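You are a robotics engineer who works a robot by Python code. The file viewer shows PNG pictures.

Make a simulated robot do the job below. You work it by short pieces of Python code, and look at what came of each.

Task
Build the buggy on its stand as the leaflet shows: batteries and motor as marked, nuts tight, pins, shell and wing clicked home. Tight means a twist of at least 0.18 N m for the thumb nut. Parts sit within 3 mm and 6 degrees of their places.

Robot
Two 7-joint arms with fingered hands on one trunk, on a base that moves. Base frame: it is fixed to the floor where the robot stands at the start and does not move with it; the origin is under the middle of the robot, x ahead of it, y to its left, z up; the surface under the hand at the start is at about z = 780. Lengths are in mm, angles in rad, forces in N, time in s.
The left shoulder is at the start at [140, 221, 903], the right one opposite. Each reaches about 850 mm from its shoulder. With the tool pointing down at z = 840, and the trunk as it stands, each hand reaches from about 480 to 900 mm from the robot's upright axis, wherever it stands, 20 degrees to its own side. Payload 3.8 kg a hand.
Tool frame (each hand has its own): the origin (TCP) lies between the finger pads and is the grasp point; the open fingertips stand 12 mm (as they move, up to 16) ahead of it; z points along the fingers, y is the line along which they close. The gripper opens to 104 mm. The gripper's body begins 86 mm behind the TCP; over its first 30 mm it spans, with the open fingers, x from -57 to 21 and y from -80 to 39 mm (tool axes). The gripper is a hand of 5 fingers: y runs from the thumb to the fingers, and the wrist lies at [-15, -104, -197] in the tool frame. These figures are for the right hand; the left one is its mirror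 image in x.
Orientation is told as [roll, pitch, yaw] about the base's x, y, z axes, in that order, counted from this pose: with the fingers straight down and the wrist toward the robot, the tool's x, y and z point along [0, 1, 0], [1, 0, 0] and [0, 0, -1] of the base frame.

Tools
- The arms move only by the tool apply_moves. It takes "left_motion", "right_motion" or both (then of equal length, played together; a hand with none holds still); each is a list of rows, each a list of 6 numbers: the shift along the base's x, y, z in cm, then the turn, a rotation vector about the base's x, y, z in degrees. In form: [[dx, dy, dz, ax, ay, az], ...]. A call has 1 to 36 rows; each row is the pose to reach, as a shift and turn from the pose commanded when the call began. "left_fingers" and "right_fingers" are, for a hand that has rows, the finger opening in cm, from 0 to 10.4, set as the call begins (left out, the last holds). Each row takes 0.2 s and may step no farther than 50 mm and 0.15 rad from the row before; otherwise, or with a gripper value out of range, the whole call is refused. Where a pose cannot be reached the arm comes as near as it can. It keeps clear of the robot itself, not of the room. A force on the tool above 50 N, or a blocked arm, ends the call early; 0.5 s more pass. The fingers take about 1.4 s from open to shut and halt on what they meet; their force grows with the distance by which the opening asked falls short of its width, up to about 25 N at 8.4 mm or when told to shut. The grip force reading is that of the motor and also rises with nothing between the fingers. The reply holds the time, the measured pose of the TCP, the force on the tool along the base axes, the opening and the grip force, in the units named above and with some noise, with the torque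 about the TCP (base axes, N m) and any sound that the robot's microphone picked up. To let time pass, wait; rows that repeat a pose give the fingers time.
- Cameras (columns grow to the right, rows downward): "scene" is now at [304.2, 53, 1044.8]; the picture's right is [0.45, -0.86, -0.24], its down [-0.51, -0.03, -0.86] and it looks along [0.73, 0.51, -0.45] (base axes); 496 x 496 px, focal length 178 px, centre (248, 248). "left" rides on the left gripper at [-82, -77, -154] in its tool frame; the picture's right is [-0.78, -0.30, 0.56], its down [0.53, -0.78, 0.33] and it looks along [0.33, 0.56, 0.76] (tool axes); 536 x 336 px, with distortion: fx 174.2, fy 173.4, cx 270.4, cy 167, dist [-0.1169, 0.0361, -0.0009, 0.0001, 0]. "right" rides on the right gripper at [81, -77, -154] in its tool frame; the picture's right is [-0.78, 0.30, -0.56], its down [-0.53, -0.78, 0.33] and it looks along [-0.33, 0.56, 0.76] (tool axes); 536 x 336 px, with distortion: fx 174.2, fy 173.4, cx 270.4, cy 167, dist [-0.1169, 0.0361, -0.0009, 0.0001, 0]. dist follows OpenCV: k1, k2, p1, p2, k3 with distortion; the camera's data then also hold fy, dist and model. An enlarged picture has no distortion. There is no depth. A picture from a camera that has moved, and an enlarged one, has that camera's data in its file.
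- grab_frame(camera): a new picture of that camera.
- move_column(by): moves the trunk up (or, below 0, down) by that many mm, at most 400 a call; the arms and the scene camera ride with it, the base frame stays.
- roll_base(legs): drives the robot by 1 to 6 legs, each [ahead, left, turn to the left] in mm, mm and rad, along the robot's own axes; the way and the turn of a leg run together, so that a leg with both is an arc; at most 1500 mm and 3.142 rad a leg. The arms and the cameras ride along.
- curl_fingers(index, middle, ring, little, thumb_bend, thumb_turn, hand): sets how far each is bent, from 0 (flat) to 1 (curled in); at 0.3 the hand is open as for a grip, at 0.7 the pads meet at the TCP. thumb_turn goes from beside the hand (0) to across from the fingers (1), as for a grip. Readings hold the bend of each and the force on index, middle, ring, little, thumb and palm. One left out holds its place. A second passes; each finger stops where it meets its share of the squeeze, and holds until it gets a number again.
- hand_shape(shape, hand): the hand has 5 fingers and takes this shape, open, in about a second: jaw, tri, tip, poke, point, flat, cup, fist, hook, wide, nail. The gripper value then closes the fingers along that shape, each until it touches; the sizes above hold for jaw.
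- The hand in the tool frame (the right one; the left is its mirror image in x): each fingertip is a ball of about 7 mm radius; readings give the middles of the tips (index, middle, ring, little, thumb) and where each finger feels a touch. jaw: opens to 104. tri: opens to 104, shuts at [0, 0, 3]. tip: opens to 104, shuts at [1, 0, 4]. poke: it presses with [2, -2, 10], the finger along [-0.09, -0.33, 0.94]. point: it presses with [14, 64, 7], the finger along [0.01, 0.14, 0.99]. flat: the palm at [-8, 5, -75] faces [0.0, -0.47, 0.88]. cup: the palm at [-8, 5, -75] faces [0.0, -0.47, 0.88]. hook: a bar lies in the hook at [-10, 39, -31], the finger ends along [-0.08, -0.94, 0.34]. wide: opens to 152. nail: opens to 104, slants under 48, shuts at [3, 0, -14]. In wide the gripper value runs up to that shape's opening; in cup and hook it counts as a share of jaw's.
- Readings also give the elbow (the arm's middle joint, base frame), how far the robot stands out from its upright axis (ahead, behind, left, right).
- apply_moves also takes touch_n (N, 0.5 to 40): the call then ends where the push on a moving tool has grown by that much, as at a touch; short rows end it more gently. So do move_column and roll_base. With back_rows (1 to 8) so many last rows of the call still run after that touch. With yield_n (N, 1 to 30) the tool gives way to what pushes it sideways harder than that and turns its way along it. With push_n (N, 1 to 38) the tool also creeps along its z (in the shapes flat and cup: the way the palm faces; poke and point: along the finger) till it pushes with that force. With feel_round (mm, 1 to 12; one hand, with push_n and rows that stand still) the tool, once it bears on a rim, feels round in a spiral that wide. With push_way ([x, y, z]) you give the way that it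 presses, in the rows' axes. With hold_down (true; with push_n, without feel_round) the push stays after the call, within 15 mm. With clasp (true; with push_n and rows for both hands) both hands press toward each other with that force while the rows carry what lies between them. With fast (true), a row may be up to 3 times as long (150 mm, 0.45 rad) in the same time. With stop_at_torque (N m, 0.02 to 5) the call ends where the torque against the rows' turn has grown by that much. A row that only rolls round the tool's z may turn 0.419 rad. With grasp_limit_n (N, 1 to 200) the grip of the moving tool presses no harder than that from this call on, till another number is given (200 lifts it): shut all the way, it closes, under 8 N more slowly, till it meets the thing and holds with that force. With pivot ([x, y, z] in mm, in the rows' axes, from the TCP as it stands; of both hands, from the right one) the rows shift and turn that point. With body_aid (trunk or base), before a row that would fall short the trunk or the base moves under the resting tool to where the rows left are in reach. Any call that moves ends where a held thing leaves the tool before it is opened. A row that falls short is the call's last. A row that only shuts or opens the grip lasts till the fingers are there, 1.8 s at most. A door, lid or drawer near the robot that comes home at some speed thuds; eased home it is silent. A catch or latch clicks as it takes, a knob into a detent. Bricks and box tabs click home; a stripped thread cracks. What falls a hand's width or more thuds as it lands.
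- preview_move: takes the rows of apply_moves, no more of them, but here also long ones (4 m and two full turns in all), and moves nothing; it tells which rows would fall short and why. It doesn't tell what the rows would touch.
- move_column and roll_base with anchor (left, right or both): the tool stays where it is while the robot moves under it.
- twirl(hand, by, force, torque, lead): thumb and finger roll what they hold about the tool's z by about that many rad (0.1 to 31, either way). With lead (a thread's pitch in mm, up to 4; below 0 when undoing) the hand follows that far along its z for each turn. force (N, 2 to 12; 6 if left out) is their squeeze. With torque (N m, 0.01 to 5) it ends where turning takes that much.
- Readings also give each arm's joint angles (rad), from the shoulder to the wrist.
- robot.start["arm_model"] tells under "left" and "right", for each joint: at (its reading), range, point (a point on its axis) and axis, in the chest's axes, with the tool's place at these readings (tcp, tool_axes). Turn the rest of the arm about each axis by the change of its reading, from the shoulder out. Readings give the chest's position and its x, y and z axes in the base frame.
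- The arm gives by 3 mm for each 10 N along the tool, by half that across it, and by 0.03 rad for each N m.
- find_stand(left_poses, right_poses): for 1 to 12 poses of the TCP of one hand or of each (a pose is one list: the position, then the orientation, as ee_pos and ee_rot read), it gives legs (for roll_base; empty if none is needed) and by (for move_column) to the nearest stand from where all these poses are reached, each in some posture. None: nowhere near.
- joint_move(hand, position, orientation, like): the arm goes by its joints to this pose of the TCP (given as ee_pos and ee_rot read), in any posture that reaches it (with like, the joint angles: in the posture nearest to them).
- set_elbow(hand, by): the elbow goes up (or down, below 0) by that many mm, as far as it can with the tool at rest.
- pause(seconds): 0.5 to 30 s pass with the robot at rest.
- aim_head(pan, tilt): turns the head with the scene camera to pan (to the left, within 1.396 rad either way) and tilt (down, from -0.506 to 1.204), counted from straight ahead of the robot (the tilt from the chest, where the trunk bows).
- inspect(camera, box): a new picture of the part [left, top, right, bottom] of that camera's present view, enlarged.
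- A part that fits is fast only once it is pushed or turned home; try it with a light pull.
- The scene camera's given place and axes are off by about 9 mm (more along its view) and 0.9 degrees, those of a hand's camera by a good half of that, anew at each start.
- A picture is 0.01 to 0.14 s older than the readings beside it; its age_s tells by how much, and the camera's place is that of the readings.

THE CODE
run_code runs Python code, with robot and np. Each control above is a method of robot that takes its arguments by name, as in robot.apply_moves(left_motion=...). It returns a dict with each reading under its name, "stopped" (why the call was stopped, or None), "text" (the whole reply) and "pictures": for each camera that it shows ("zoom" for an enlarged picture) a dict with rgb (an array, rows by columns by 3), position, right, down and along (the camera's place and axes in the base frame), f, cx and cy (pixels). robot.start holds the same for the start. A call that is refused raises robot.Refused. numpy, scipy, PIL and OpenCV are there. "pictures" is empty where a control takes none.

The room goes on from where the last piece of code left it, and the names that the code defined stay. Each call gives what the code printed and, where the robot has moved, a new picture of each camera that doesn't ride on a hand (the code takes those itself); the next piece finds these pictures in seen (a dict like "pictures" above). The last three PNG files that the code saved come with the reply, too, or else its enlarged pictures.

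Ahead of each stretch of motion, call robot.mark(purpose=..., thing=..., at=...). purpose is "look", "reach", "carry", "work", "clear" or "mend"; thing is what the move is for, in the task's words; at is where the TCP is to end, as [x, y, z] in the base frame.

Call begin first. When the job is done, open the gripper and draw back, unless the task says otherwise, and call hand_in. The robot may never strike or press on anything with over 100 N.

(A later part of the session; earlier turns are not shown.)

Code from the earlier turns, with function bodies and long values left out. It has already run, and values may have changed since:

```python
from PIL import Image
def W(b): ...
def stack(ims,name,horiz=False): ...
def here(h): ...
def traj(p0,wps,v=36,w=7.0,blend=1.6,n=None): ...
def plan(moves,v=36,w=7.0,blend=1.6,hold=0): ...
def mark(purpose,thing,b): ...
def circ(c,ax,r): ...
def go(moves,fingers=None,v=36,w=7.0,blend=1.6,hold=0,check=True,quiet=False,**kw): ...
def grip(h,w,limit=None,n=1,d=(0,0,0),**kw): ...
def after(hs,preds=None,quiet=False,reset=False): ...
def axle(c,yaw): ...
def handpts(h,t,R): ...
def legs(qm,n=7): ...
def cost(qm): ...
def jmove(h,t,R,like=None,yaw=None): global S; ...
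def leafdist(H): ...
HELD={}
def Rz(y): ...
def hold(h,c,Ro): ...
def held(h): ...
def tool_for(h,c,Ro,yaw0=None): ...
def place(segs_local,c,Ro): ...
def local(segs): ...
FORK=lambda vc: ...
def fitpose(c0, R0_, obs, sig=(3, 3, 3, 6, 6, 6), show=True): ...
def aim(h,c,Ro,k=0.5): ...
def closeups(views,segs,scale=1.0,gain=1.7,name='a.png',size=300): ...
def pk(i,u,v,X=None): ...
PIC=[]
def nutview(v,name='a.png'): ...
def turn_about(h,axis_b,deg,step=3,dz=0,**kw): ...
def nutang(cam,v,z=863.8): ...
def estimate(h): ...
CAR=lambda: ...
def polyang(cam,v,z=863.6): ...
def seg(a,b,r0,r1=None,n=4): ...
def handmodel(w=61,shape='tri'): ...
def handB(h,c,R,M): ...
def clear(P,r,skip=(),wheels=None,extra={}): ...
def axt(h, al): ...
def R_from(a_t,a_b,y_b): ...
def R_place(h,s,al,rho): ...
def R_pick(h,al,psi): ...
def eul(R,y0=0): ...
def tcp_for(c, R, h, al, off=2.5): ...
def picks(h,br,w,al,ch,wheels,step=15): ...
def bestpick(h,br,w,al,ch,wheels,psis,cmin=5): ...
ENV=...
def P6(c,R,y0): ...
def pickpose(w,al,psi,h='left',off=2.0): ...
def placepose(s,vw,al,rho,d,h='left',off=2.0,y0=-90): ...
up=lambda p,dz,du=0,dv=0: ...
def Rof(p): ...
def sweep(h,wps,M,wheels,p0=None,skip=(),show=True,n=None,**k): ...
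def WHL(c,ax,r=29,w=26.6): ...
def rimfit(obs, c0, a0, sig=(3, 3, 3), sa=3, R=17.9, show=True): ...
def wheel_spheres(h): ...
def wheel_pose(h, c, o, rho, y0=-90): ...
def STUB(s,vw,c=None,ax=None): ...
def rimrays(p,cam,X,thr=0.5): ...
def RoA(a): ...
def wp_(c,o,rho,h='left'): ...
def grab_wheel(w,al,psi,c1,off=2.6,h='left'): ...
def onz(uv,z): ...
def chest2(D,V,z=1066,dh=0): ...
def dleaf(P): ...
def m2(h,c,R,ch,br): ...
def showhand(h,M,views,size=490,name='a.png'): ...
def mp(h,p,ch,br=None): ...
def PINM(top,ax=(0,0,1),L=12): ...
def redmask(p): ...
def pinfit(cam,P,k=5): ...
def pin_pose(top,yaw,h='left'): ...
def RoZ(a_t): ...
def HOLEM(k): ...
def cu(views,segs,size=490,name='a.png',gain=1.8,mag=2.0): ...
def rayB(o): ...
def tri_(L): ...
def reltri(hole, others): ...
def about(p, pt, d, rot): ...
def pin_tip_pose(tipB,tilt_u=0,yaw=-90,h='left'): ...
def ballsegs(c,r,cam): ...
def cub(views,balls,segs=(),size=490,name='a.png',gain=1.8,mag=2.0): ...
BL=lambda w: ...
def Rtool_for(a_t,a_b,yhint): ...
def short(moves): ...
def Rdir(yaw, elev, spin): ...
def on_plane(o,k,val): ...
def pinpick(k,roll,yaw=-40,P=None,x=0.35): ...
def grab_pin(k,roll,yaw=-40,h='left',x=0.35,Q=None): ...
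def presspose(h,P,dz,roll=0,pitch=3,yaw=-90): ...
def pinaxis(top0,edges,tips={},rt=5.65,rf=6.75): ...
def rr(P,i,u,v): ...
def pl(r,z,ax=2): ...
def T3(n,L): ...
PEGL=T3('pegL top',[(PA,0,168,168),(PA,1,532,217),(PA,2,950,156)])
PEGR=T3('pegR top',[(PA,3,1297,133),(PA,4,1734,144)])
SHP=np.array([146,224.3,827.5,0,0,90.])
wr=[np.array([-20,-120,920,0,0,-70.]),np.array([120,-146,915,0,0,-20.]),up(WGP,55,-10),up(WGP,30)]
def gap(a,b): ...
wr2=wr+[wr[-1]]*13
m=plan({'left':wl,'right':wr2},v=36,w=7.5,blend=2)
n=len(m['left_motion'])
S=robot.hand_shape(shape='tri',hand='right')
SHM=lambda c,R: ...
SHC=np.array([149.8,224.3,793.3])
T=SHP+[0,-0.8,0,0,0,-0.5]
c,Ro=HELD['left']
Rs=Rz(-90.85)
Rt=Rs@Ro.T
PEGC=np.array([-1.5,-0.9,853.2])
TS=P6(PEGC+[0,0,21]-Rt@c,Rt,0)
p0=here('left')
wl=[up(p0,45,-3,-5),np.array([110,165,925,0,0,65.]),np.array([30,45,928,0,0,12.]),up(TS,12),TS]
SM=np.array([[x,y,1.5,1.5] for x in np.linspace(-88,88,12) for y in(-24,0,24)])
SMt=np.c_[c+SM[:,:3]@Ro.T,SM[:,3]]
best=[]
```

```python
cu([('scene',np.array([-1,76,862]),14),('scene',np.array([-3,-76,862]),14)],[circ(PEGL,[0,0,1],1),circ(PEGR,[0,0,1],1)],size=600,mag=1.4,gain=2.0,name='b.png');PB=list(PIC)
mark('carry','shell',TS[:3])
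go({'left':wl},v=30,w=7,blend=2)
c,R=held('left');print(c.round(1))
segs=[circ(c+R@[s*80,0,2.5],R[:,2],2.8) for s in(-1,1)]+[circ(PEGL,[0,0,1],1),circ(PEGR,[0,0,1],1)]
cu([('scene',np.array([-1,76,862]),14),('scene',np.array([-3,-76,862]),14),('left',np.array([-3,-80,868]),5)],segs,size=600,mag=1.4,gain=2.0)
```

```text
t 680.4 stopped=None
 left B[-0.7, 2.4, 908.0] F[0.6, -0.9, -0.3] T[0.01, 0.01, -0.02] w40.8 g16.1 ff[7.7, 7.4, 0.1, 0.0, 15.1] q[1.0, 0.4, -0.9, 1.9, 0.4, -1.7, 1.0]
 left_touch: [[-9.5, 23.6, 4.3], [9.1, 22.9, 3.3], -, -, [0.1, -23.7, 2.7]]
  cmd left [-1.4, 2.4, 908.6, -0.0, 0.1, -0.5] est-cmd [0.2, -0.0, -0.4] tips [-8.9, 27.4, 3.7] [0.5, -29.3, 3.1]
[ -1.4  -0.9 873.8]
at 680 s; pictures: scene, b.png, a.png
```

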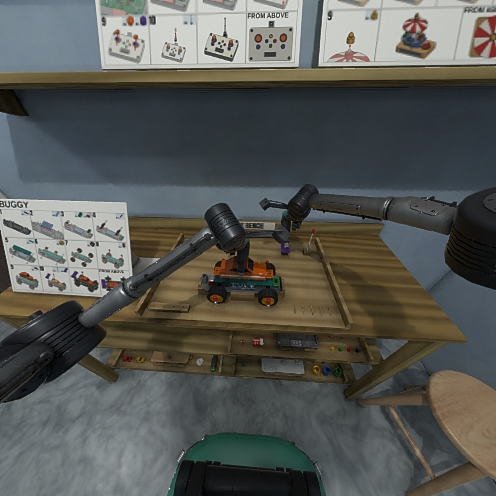

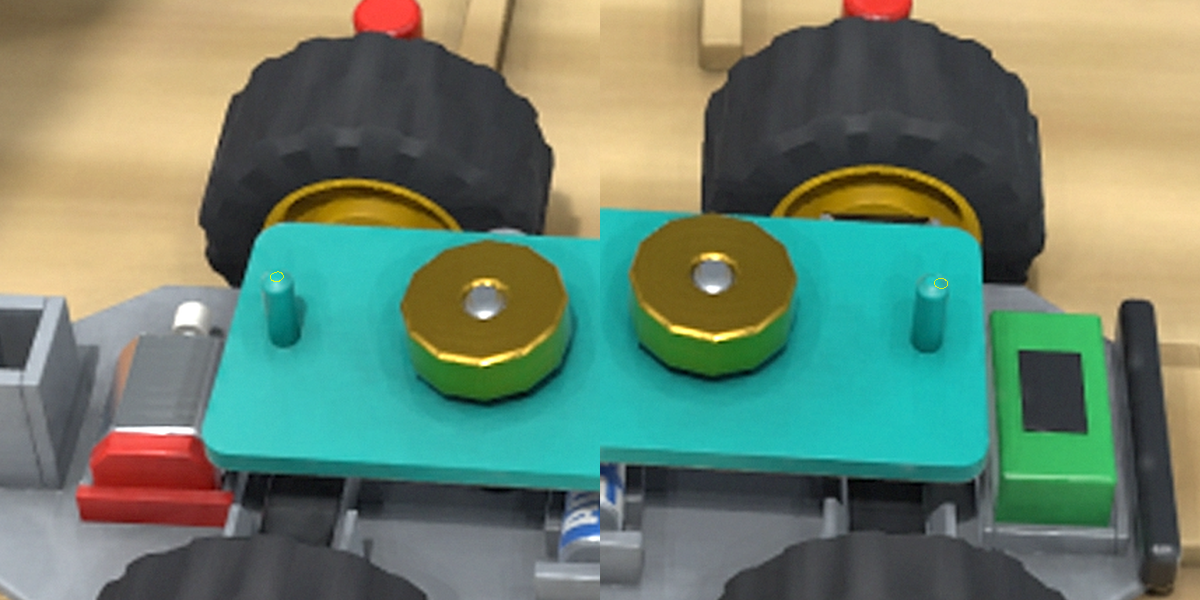

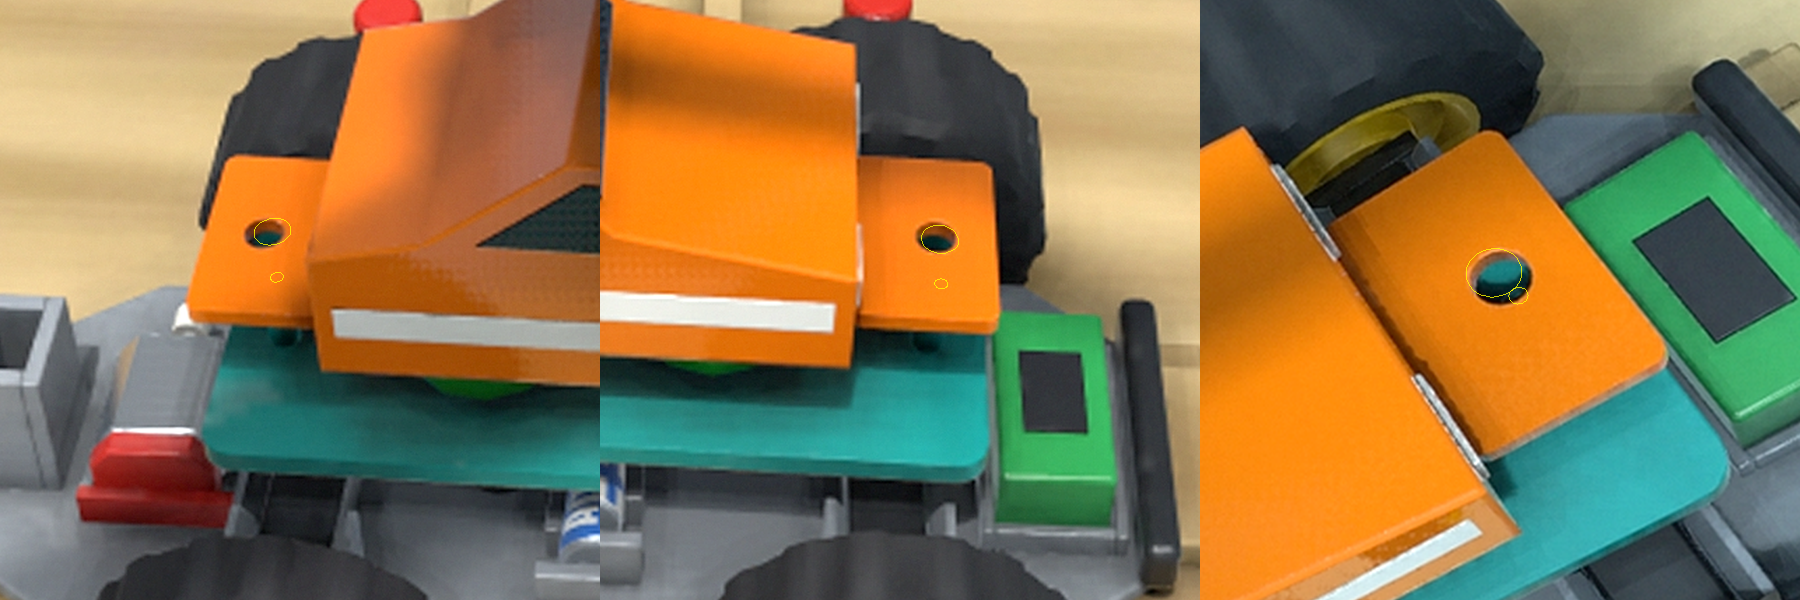

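```python
PA=list(PIC)
hf=T3('front hole',[(PA,1,936,237),(PA,2,1503,278)])
pL=pl(rr(PB,0,279,278),866.3);pR=pl(rr(PB,1,934,282),866.3);print(pL.round(1),pR.round(1))
print('bases',pl(rr(PB,0,285,336),853).round(1),pl(rr(PB,1,927,341),853).round(1))
hr=pl(rr(PA,0,264,233),hf[2]);hf2=pl(rr(PA,1,936,237),hf[2]);print((hr-pL).round(1),(hf2-pR).round(1),np.linalg.norm(hr-hf2),np.linalg.norm(pL-pR))
# deck corner check between cameras
T3('recv label corner',[(PA,1,1087,432),(PA,2,1796,292)]);T3('recv label corner2',[(PA,1,1021,431),(PA,2,1717,343)])
```

```text
front hole [ -4.7 -80.7 878.5] [0.59, 0.59]
[ -0.4  79.1 866.3] [ -2.8 -80.8 866.3]
bases [ -0.6  79.6 853. ] [ -3.2 -80.7 853. ]
[-1.8  0.6 12.2] [-1.8  0.7 12.2] 159.77774883671347 159.89592796652428
recv label corner [ -10.5 -106.7  842.1] [0.75, 0.75]
recv label corner2 [-11.4 -96.4 842.6] [0.78, 0.78]
at 680 s; pictures: none, as the robot has not moved
```

```python
go({'left':[up(here('left'),-7.5,0.8,-0.6)]},v=4,blend=0.8,touch_n=3.5)
c,R=held('left');print(c.round(1))
cu([('scene',np.array([-1,79,866]),24),('scene',np.array([-3,-80,866]),24),('left',np.array([-3,-80,866]),8)],[],size=600,mag=1.4,gain=2.2)
```

```text
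t 681.4 stopped=None
 left B[0.4, 2.1, 901.2] F[-0.5, 0.3, -0.1] T[0.0, 0.01, 0.04] w40.8 g16.0 ff[7.8, 7.3, 0.1, 0.0, 15.1] q[1.0, 0.4, -0.9, 1.9, 0.4, -1.7, 1.0]
 left_touch: [[-9.7, 23.2, 3.8], [9.2, 22.7, 3.8], -, -, [-0.3, -24.6, 3.4]]
  cmd left [-0.7, 1.8, 901.1, -0.0, 0.1, -0.6] est-cmd [0.3, 0.3, -0.0] tips [-8.9, 27.4, 3.7] [0.5, -29.3, 3.1]
[ -0.6  -1.2 866.6]
at 681 s; pictures: scene, a.png
```

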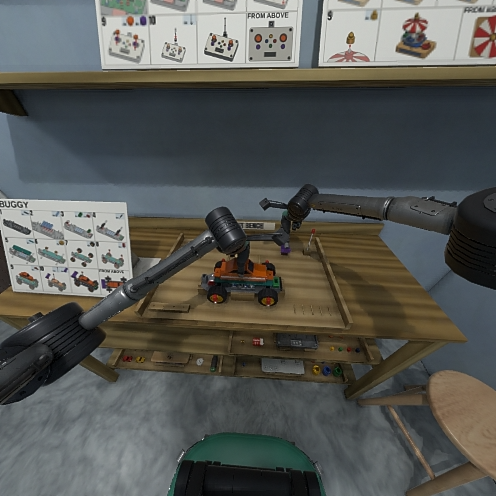

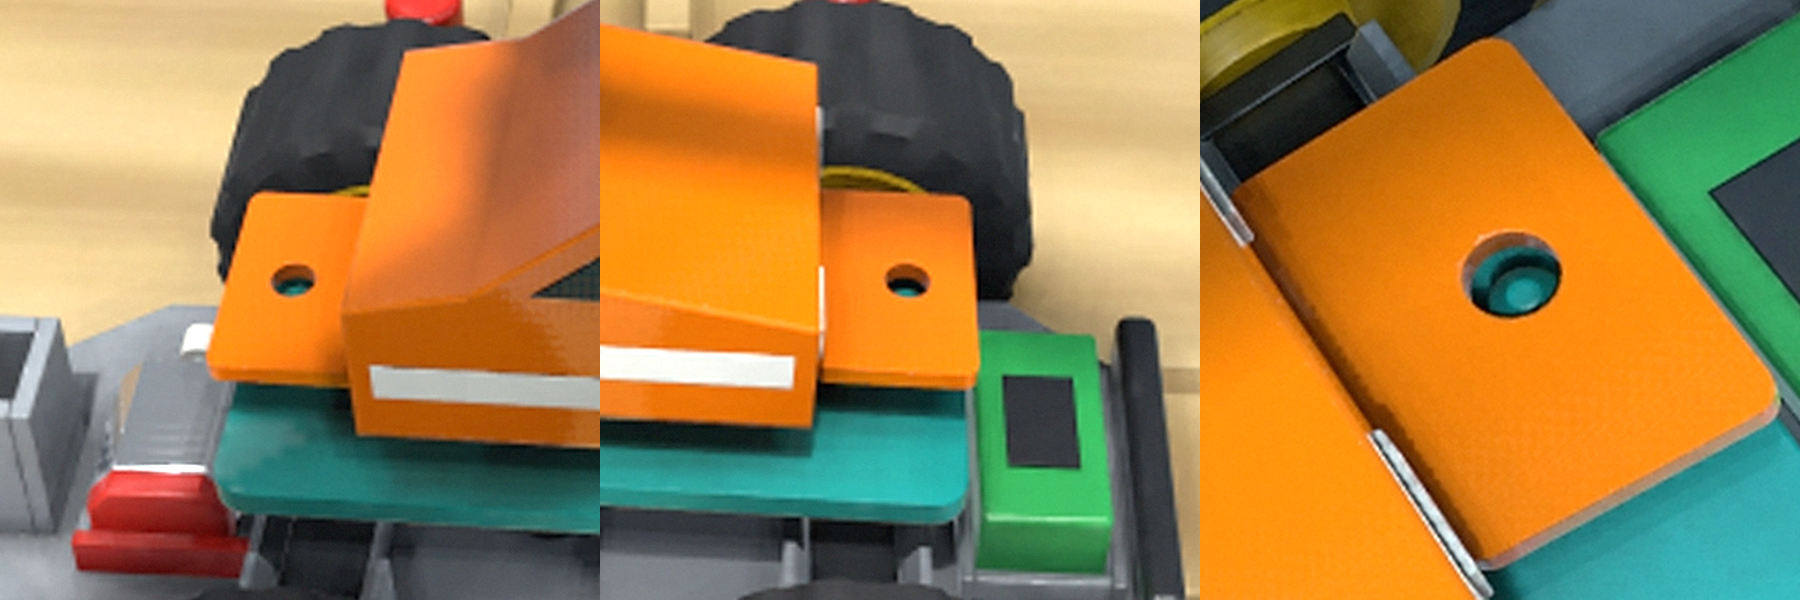

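```python
mark('work','shell',[-0.7,1.8,886])
go({'left':[up(here('left'),-15,-0.2,0.1)]},v=2.5,blend=0.8,touch_n=6)
c,R=held('left');print(c.round(1))
cu([('scene',np.array([-1,79,860]),24),('scene',np.array([-3,-80,860]),24),('left',np.array([-3,-80,860]),7)],[],size=600,mag=1.4,gain=2.2)
```

```text
t 683.3 stopped=None
 left B[-0.5, 3.8, 887.6] F[-0.7, 2.1, 2.0] T[0.02, -0.02, -0.02] w40.7 g15.7 ff[8.0, 7.4, 0.0, 0.0, 16.0] q[1.0, 0.4, -0.9, 1.9, 0.4, -1.7, 1.0]
 left_touch: [[-9.4, 23.1, 4.2], [8.1, 22.9, 3.9], -, -, [-0.1, -25.6, 3.3]] | heard: snap
  cmd left [-0.9, 2.0, 886.0, -0.0, -0.0, -0.6] est-cmd [0.5, 0.3, 1.0] tips [-8.9, 27.4, 3.7] [0.5, -29.3, 3.1]
[ -0.6  -1.  852.6]
at 683 s; pictures: scene, a.png
```

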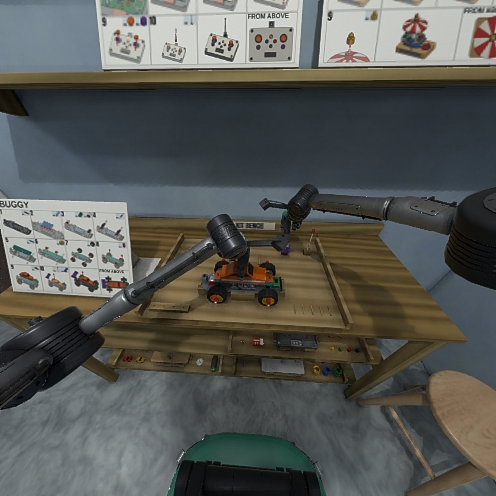

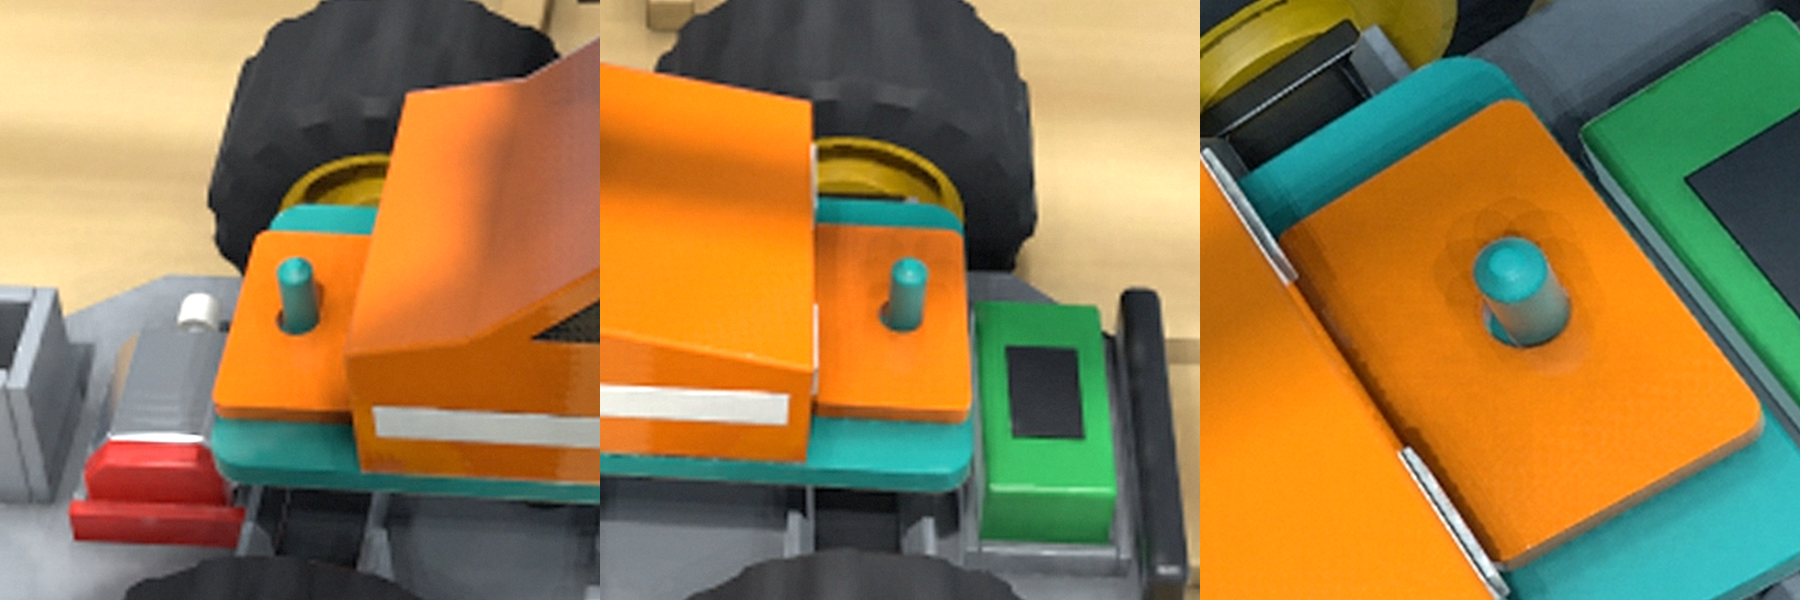

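```python
go({'left':[up(here('left'),-6,0,0.6)]},v=2,blend=0.8,touch_n=11)
c,R=held('left');print(c.round(1))
cu([('scene',np.array([-1,79,860]),24),('scene',np.array([-3,-80,860]),24),('left',np.array([-3,-80,860]),7)],[],size=600,mag=1.4,gain=2.2)
```

```text
t 684.3 stopped=None
 left B[-0.7, 2.8, 886.3] F[-0.8, 0.8, 13.1] T[0.01, 0.1, -0.01] w40.8 g16.7 ff[7.9, 7.8, 0.0, 0.0, 17.5] q[1.0, 0.4, -0.9, 1.9, 0.4, -1.6, 1.0]
 left_touch: [[-8.7, 22.6, 3.8], [8.8, 22.4, 4.2], -, -, [-0.3, -25.2, 2.3]]
  cmd left [-0.9, 2.7, 880.0, -0.0, -0.0, -0.6] est-cmd [0.2, 0.2, 6.5] tips [-8.9, 27.4, 3.7] [0.5, -29.3, 3.1]
[ -0.7  -0.5 852. ]
at 684 s; pictures: scene, a.png
```

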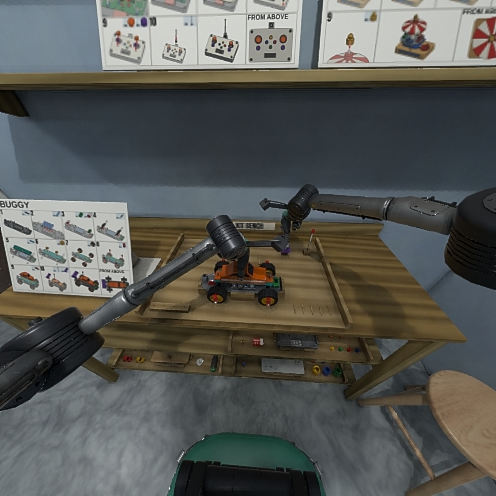

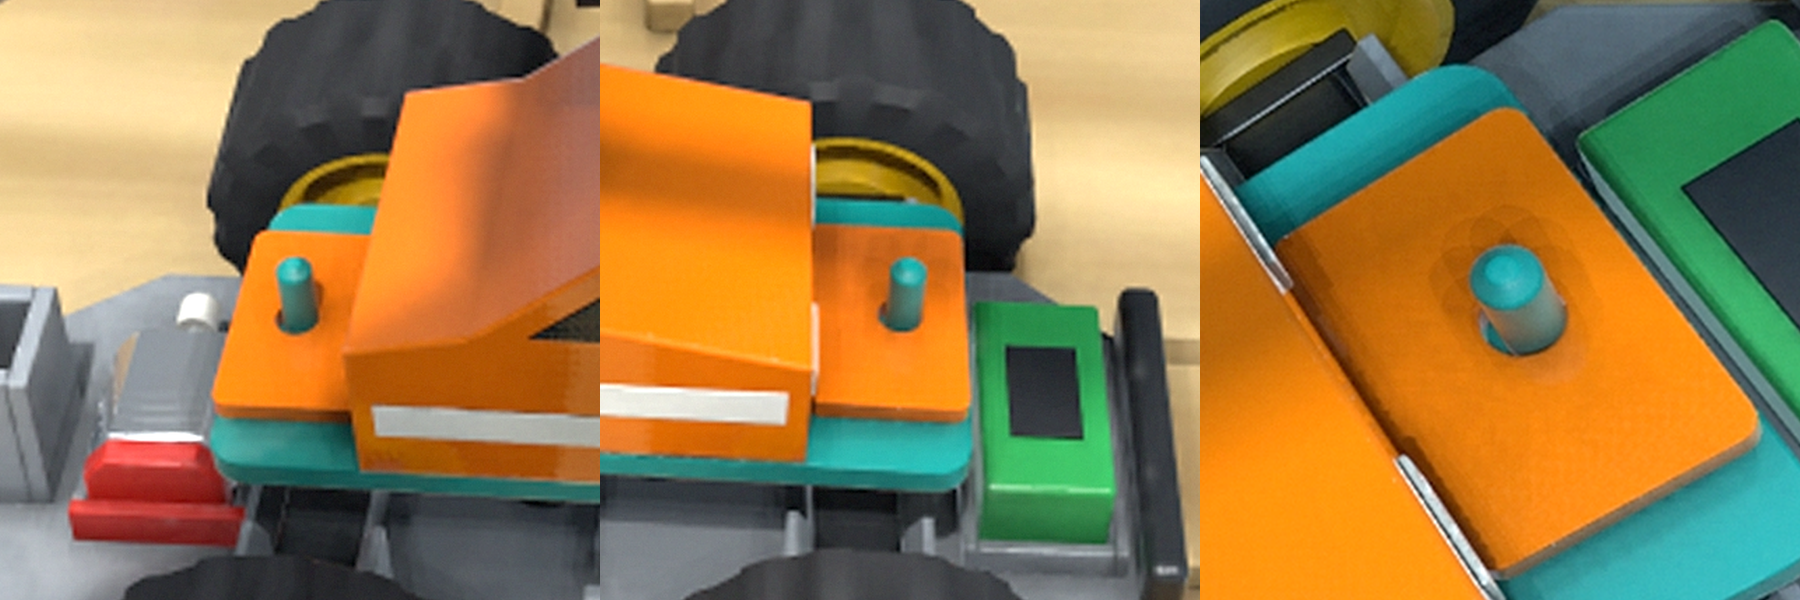

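```python
go({'left':[up(here('left'),8.3,0,0.2)]},v=3,blend=0.8,hold=3)
cu([('scene',np.array([-1,79,860]),24),('scene',np.array([-3,-80,860]),24)],[],size=600,mag=1.4,gain=2.2)
```

```text
t 685.8 stopped=None
 left B[-1.4, 1.6, 887.0] F[-0.3, 0.3, -0.7] T[-0.01, -0.07, -0.01] w40.6 g16.3 ff[7.8, 7.4, 0.1, 0.0, 15.8] q[1.0, 0.4, -0.9, 1.9, 0.4, -1.7, 1.0]
 left_mean force: [-0.63, -0.36, -0.98] | left_touch: [[-9.1, 22.2, 4.6], [8.9, 22.3, 3.6], -, -, [-0.4, -24.5, 3.3]] | right_mean force: [0.0, -0.01, -0.11]
  cmd left [-0.9, 2.9, 888.2, 0.0, -0.0, -0.6] est-cmd [0.2, -0.7, -0.2] tips [-8.9, 27.4, 3.7] [0.5, -29.3, 3.1]
at 686 s; pictures: scene, a.png
```

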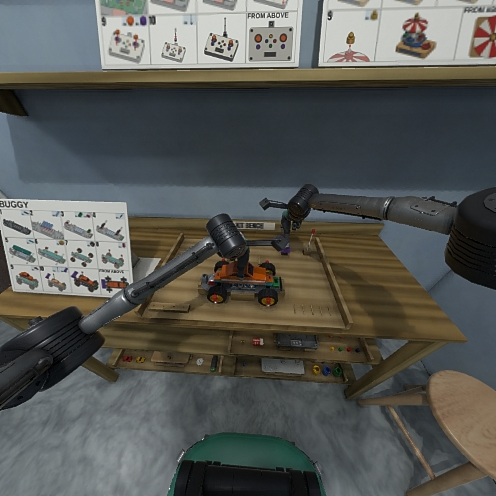

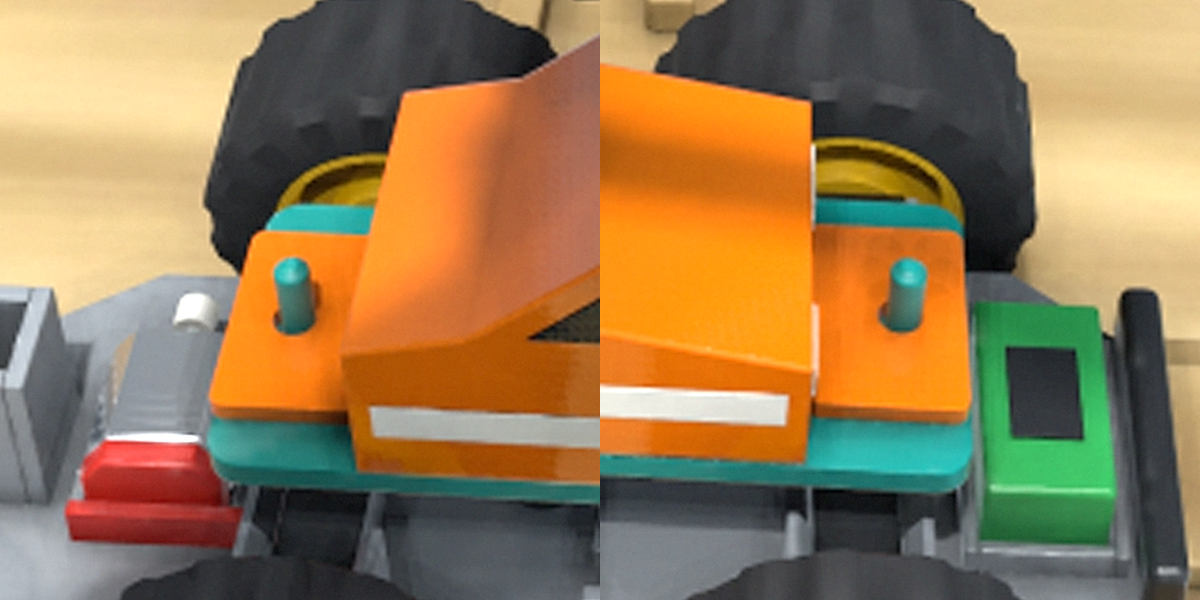

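```python
go({'left':[up(here('left'),0.9,0.2,0)]},v=2,blend=0.8,hold=3)
cu([('scene',np.array([-1,79,860]),24),('scene',np.array([-3,-80,860]),24)],[],size=600,mag=1.4,gain=2.2)
p=robot.inspect(camera='scene',box=[5,262,135,300])['pictures']['zoom'];Image.fromarray(p['rgb']).resize((p['rgb'].shape[1]*2,p['rgb'].shape[0]*2),Image.LANCZOS).save('b.png')
```

```text
t 686.9 stopped=None
 left B[-1.1, 1.7, 887.3] F[-0.4, -0.0, -3.8] T[-0.01, -0.01, 0.01] w40.3 g15.6 ff[7.6, 7.1, 0.0, 0.1, 15.3] q[1.0, 0.4, -0.9, 1.9, 0.4, -1.7, 1.0]
 left_mean force: [-0.59, -0.34, -3.44] | left_touch: [[-9.7, 22.3, 4.5], [9.5, 23.3, 4.0], -, -, [-0.6, -25.6, 2.9]] | right_mean force: [0.2, -0.03, -0.28]
  cmd left [-0.7, 2.9, 889.1, 0.0, -0.0, -0.6] est-cmd [0.3, -0.7, -0.5] tips [-8.9, 27.4, 3.7] [0.5, -29.3, 3.1]
at 687 s; pictures: scene, a.png, b.png
```

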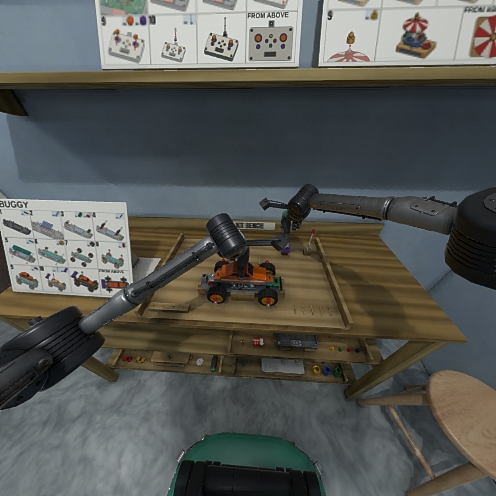

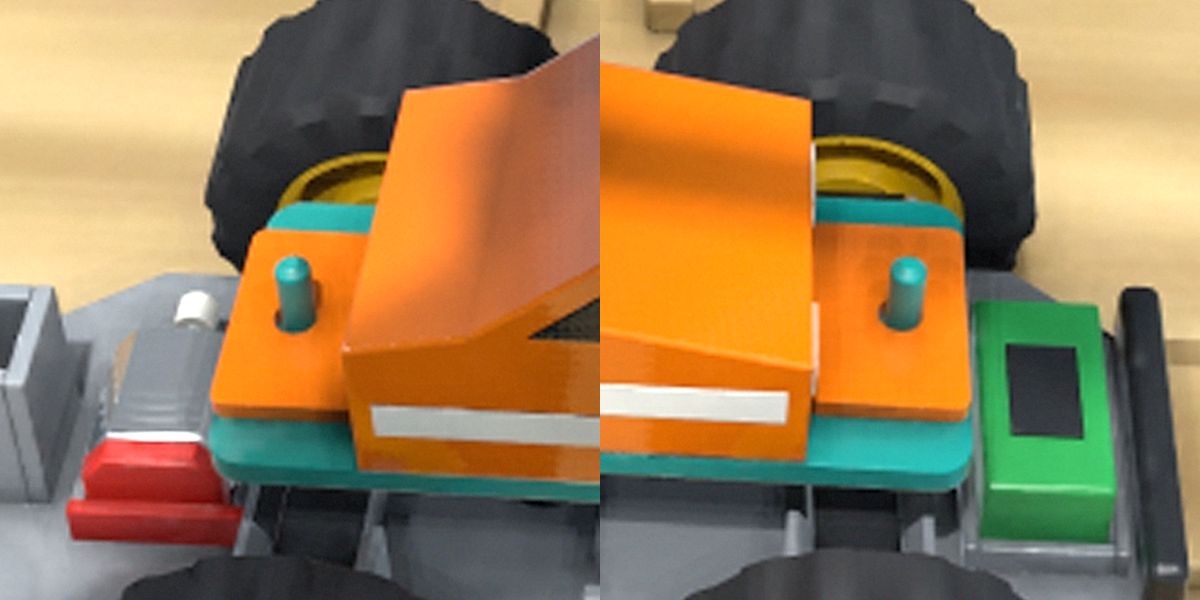

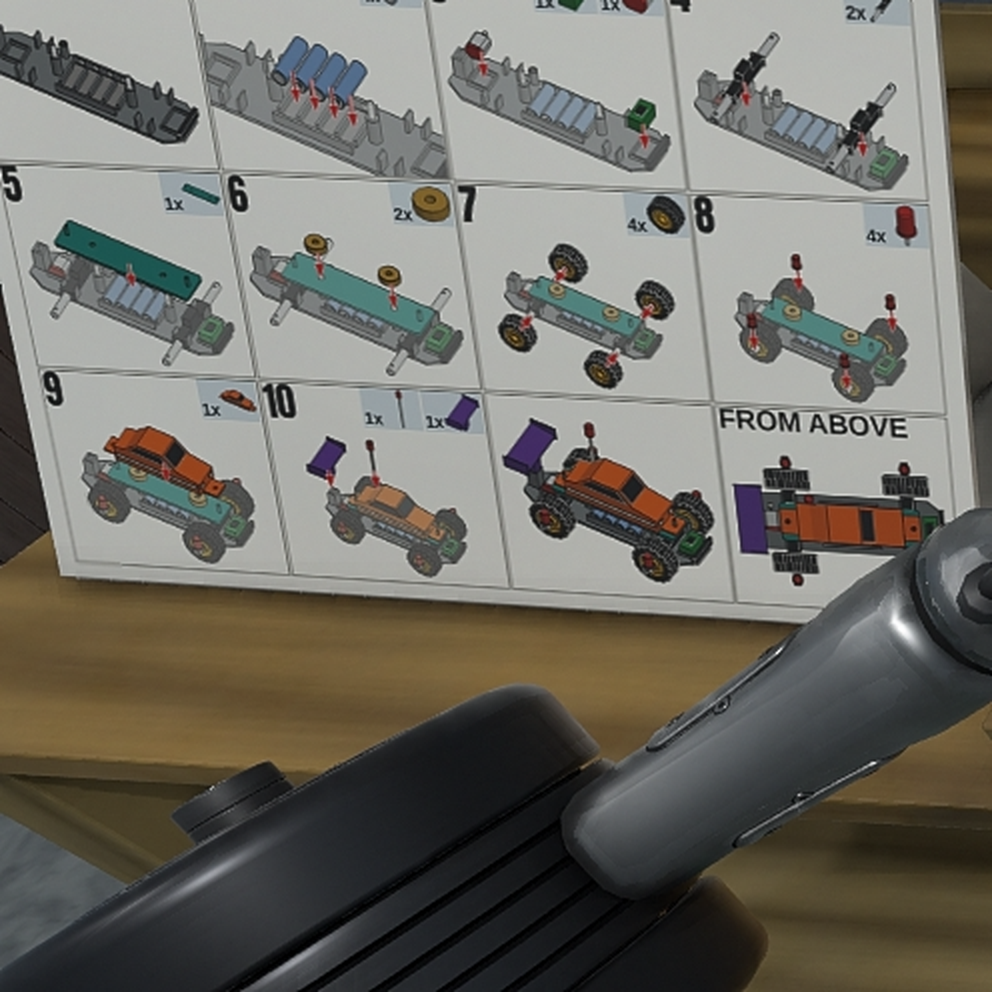

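```python
ims=[]
for b in ([42,268,66,292],[68,266,92,290],[96,270,120,294]):
    p=robot.inspect(camera='scene',box=b)['pictures']['zoom'];ims.append(Image.fromarray(np.clip(p['rgb']*1.5,0,255).astype('uint8')).resize((640,640),Image.LANCZOS))
stack(ims,'a.png',True)
```

```text
at 687 s; pictures: a.png
```

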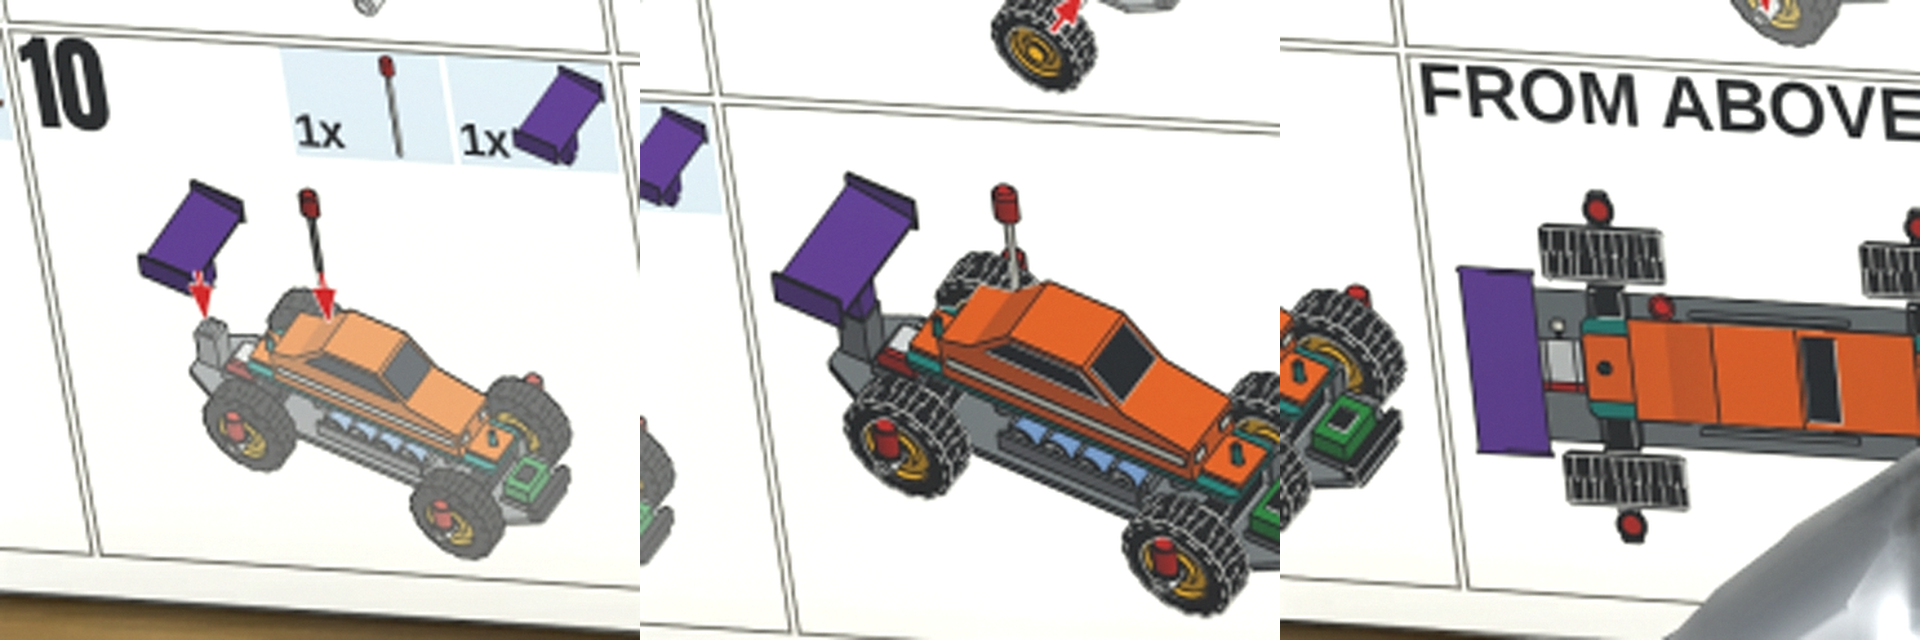

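```python
for k in ('sh1','sh2','sh3','sh4','shtab'): ENV.pop(k,None)
ENV['shell']=[-27,24,-68,67,853,878];ENV['cabin']=[-27,24,-28,55,853,899]
LST=np.array([-126,333,890,0,0,-25.])
mark('clear','shell',LST[:3])
go({'left':[up(here('left'),-2)]},v=3,blend=0.5,quiet=True)
grip('left',72,limit=200,n=1)
p0=here('left');wl=[up(p0,38),np.array([-50,120,935,0,0,-8.]),LST]
b=sweep('left',wl,handmodel(72,'tri'),[],blend=8,p0=up(p0,2));print(short({'left':wl}))
assert b[0]>3
go({'left':wl},v=32,blend=1.6)
WGM=lambda c,R:[W(np.array(c)+np.array(P)@R.T) for P in ([[s*44.5,-18,8.2],[s*44.5,18,8.2],[s*44.5,18,-8.2],[s*44.5,-18,-8.2],[s*44.5,-18,8.2]] for s in(-1,1))]
WC=np.array([189.7,-147.3,841.8])
cu([('right',WC,2.2),('scene',WC+[0,0,10],9)],WGM(WC,Rz(-1.5)),size=700,mag=1.6,gain=1.8)
```

```text
t 689.1 stopped=None
 left B[-1.2, 1.7, 886.1] F[-0.4, 0.3, 0.3] T[-0.01, -0.02, -0.03] w72.9 g0.1 ff[0.0, 0.0, 0.1, 0.1, 0.1] q[1.0, 0.4, -0.9, 1.9, 0.4, -1.7, 1.0]
 left_mean force: [0.39, -0.04, 0.19] | right_mean force: [0.11, -0.05, 0.15]
  cmd left [-0.7, 3.0, 887.3, 0.0, -0.0, -0.7] est-cmd [-0.2, -0.6, -0.6] tips [-8.9, 43.8, 4.2] [-0.2, -43.6, 3.6]
least clearance (8.2, 'cabin', 18, [-1.0, 3.0, 890.0, 0.0, -0.0, -1.0])
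ok
t 692.4 stopped=None
 left B[-126.0, 333.7, 891.1] F[-0.4, -0.2, 0.4] T[-0.03, -0.04, -0.04] w73.2 g0.0 ff[0.1, 0.0, 0.1, 0.0, 0.0] q[0.5, 2.0, -0.8, 2.2, 1.8, -0.4, -0.2]
  cmd left [-125.9, 333.0, 890.0, 0.0, -0.1, -24.9] est-cmd [-0.1, 0.1, 0.9] tips [-8.9, 43.8, 4.2] [-0.2, -43.6, 3.6]
at 692 s; pictures: scene, a.png
```

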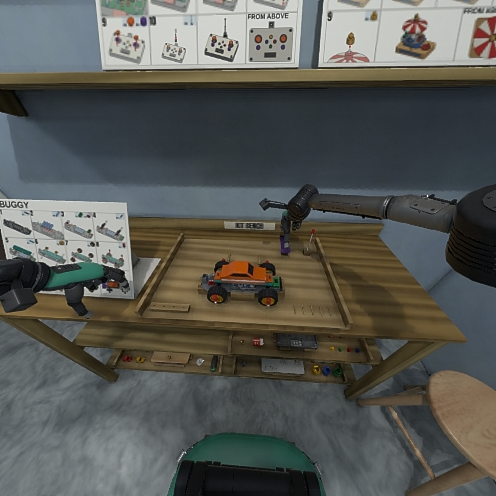

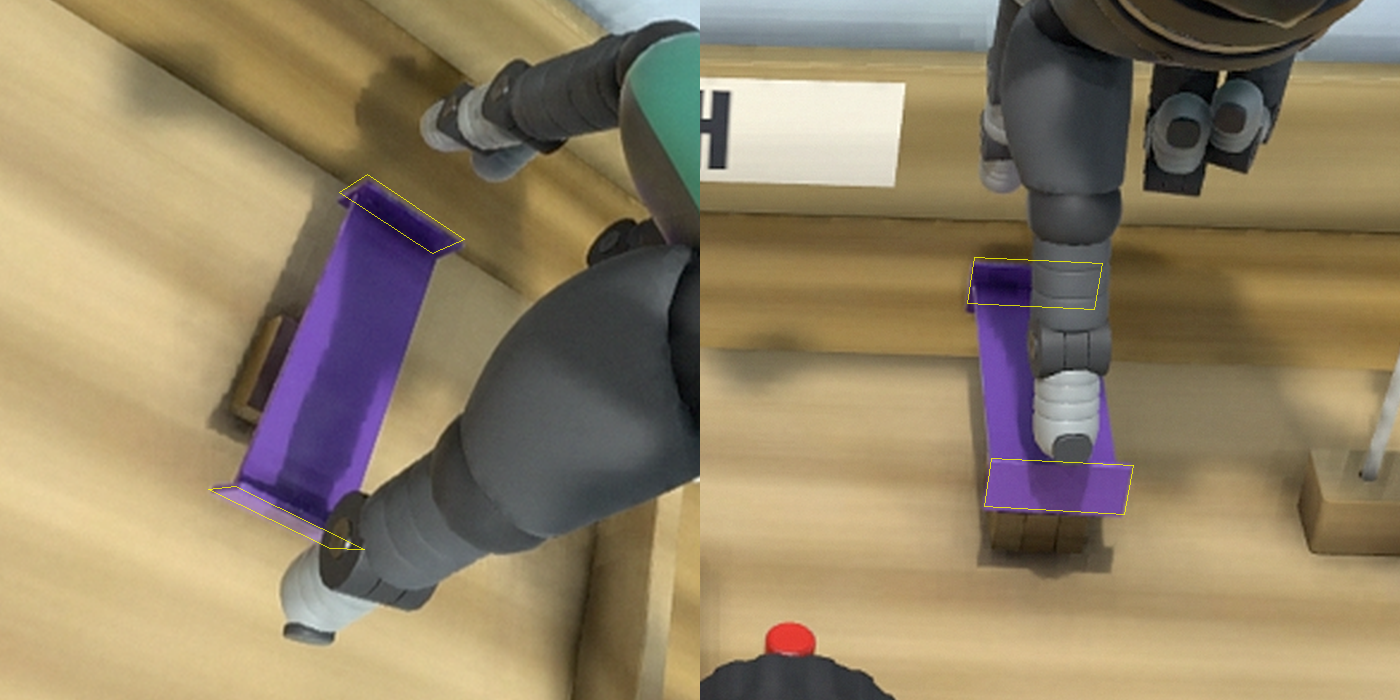

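```python
T=np.array([189.8,-147.8,844.8,0,0,-1.3]);mark('reach','wing',T[:3])
go({'right':[T]},v=11,touch_n=3.5)
assert not S['stopped']
cu([('right',WC,2.2),('scene',WC+[0,0,10],9)],WGM(WC,Rz(-1.5)),size=700,mag=1.6,gain=1.8)
print(S['right_fingertips'])
```

```text
t 694.2 stopped=None
 right B[188.8, -149.2, 843.8] F[-0.2, -0.1, 0.7] T[0.0, 0.01, 0.0] w100.9 g0.1 ff[0.0, 0.0, 0.1, 0.1, 0.0] q[1.8, 0.3, -2.0, 1.0, -1.8, 0.8, -2.2]
  cmd right [189.8, -147.6, 844.8, -0.0, -0.0, -1.4] est-cmd [-0.6, -1.1, -0.2] tips [8.5, 57.0, 3.5] [-0.1, -59.4, 3.0]
[[8.5, 57.0, 3.5], [-9.1, 58.7, 3.5], [-25.4, -6.6, -55.3], [-37.2, -9.1, -61.6], [-0.1, -59.4, 3.0]]
at 694 s; pictures: scene, a.png
```

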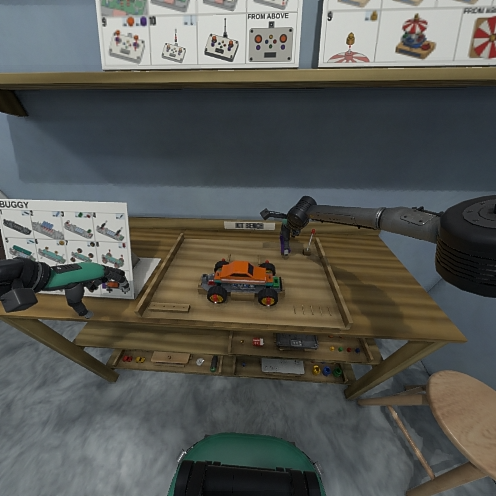

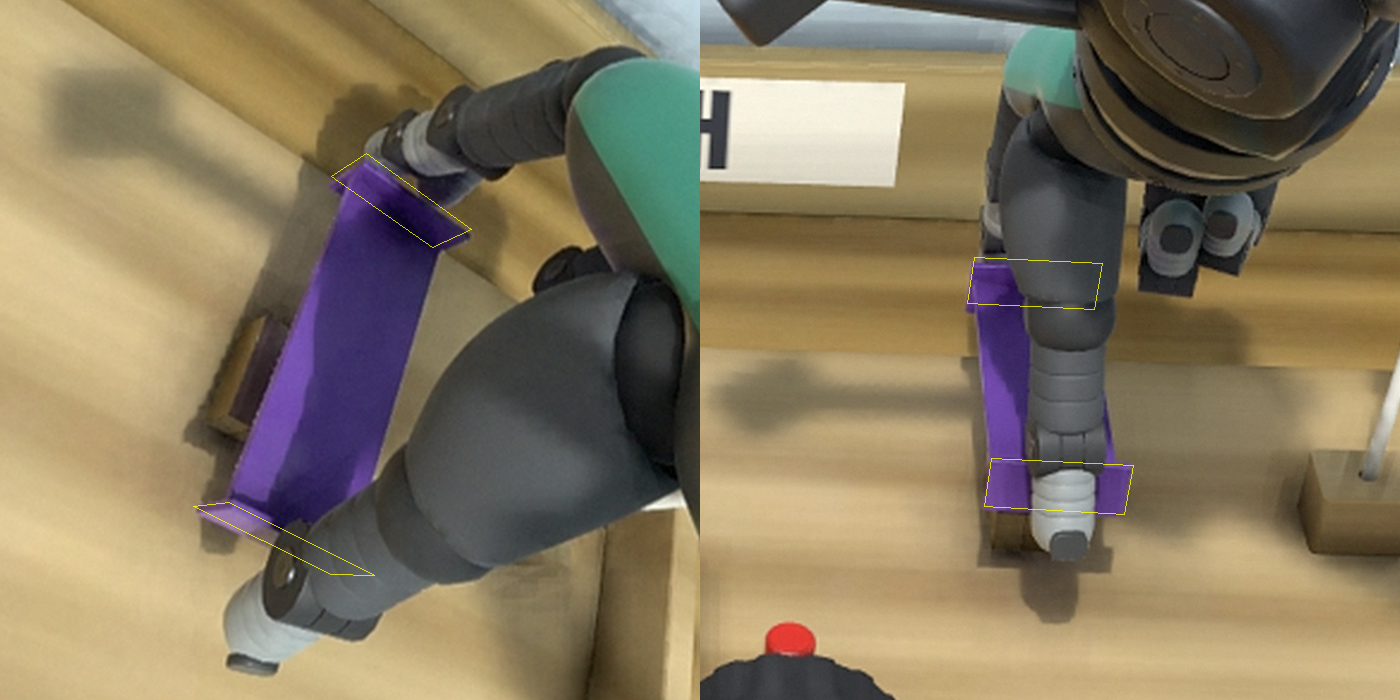

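```python
grip('right',0,limit=14,n=3,d=(0,0.3,-0.4))
print(S['right_fingertips'])
F=np.array(S['right_force']) if 'right_force' in S else None
cu([('right',WC,2.2),('scene',WC+[0,0,10],9)],WGM(WC,Rz(-1.5)),size=700,mag=1.6,gain=1.8)
```

```text
t 695.5 stopped=None
 right B[188.7, -146.7, 844.7] F[-0.7, 0.0, 0.2] T[0.01, 0.03, 0.0] w90.9 g14.3 ff[2.7, 6.0, 0.0, 0.0, 8.9] q[1.8, 0.3, -2.0, 1.0, -1.8, 0.8, -2.2]
 left_mean force: [0.42, 0.1, 0.19] | right_mean force: [0.37, -0.2, 0.13] | right_touch: [[8.5, 43.7, -6.2], [-8.1, 43.7, 4.4], -, -, [0.6, -43.7, -4.2]]
  cmd right [189.8, -147.3, 844.2, -0.0, -0.0, -1.5] est-cmd [-0.8, 0.4, -0.2] tips [8.5, 52.1, 4.9] [0.2, -49.8, 4.0]
[[8.5, 52.1, 4.9], [-8.4, 48.7, 4.0], [-25.3, -7.1, -58.2], [-36.4, -8.5, -63.6], [0.2, -49.8, 4.0]]
at 695 s; pictures: scene, a.png
```

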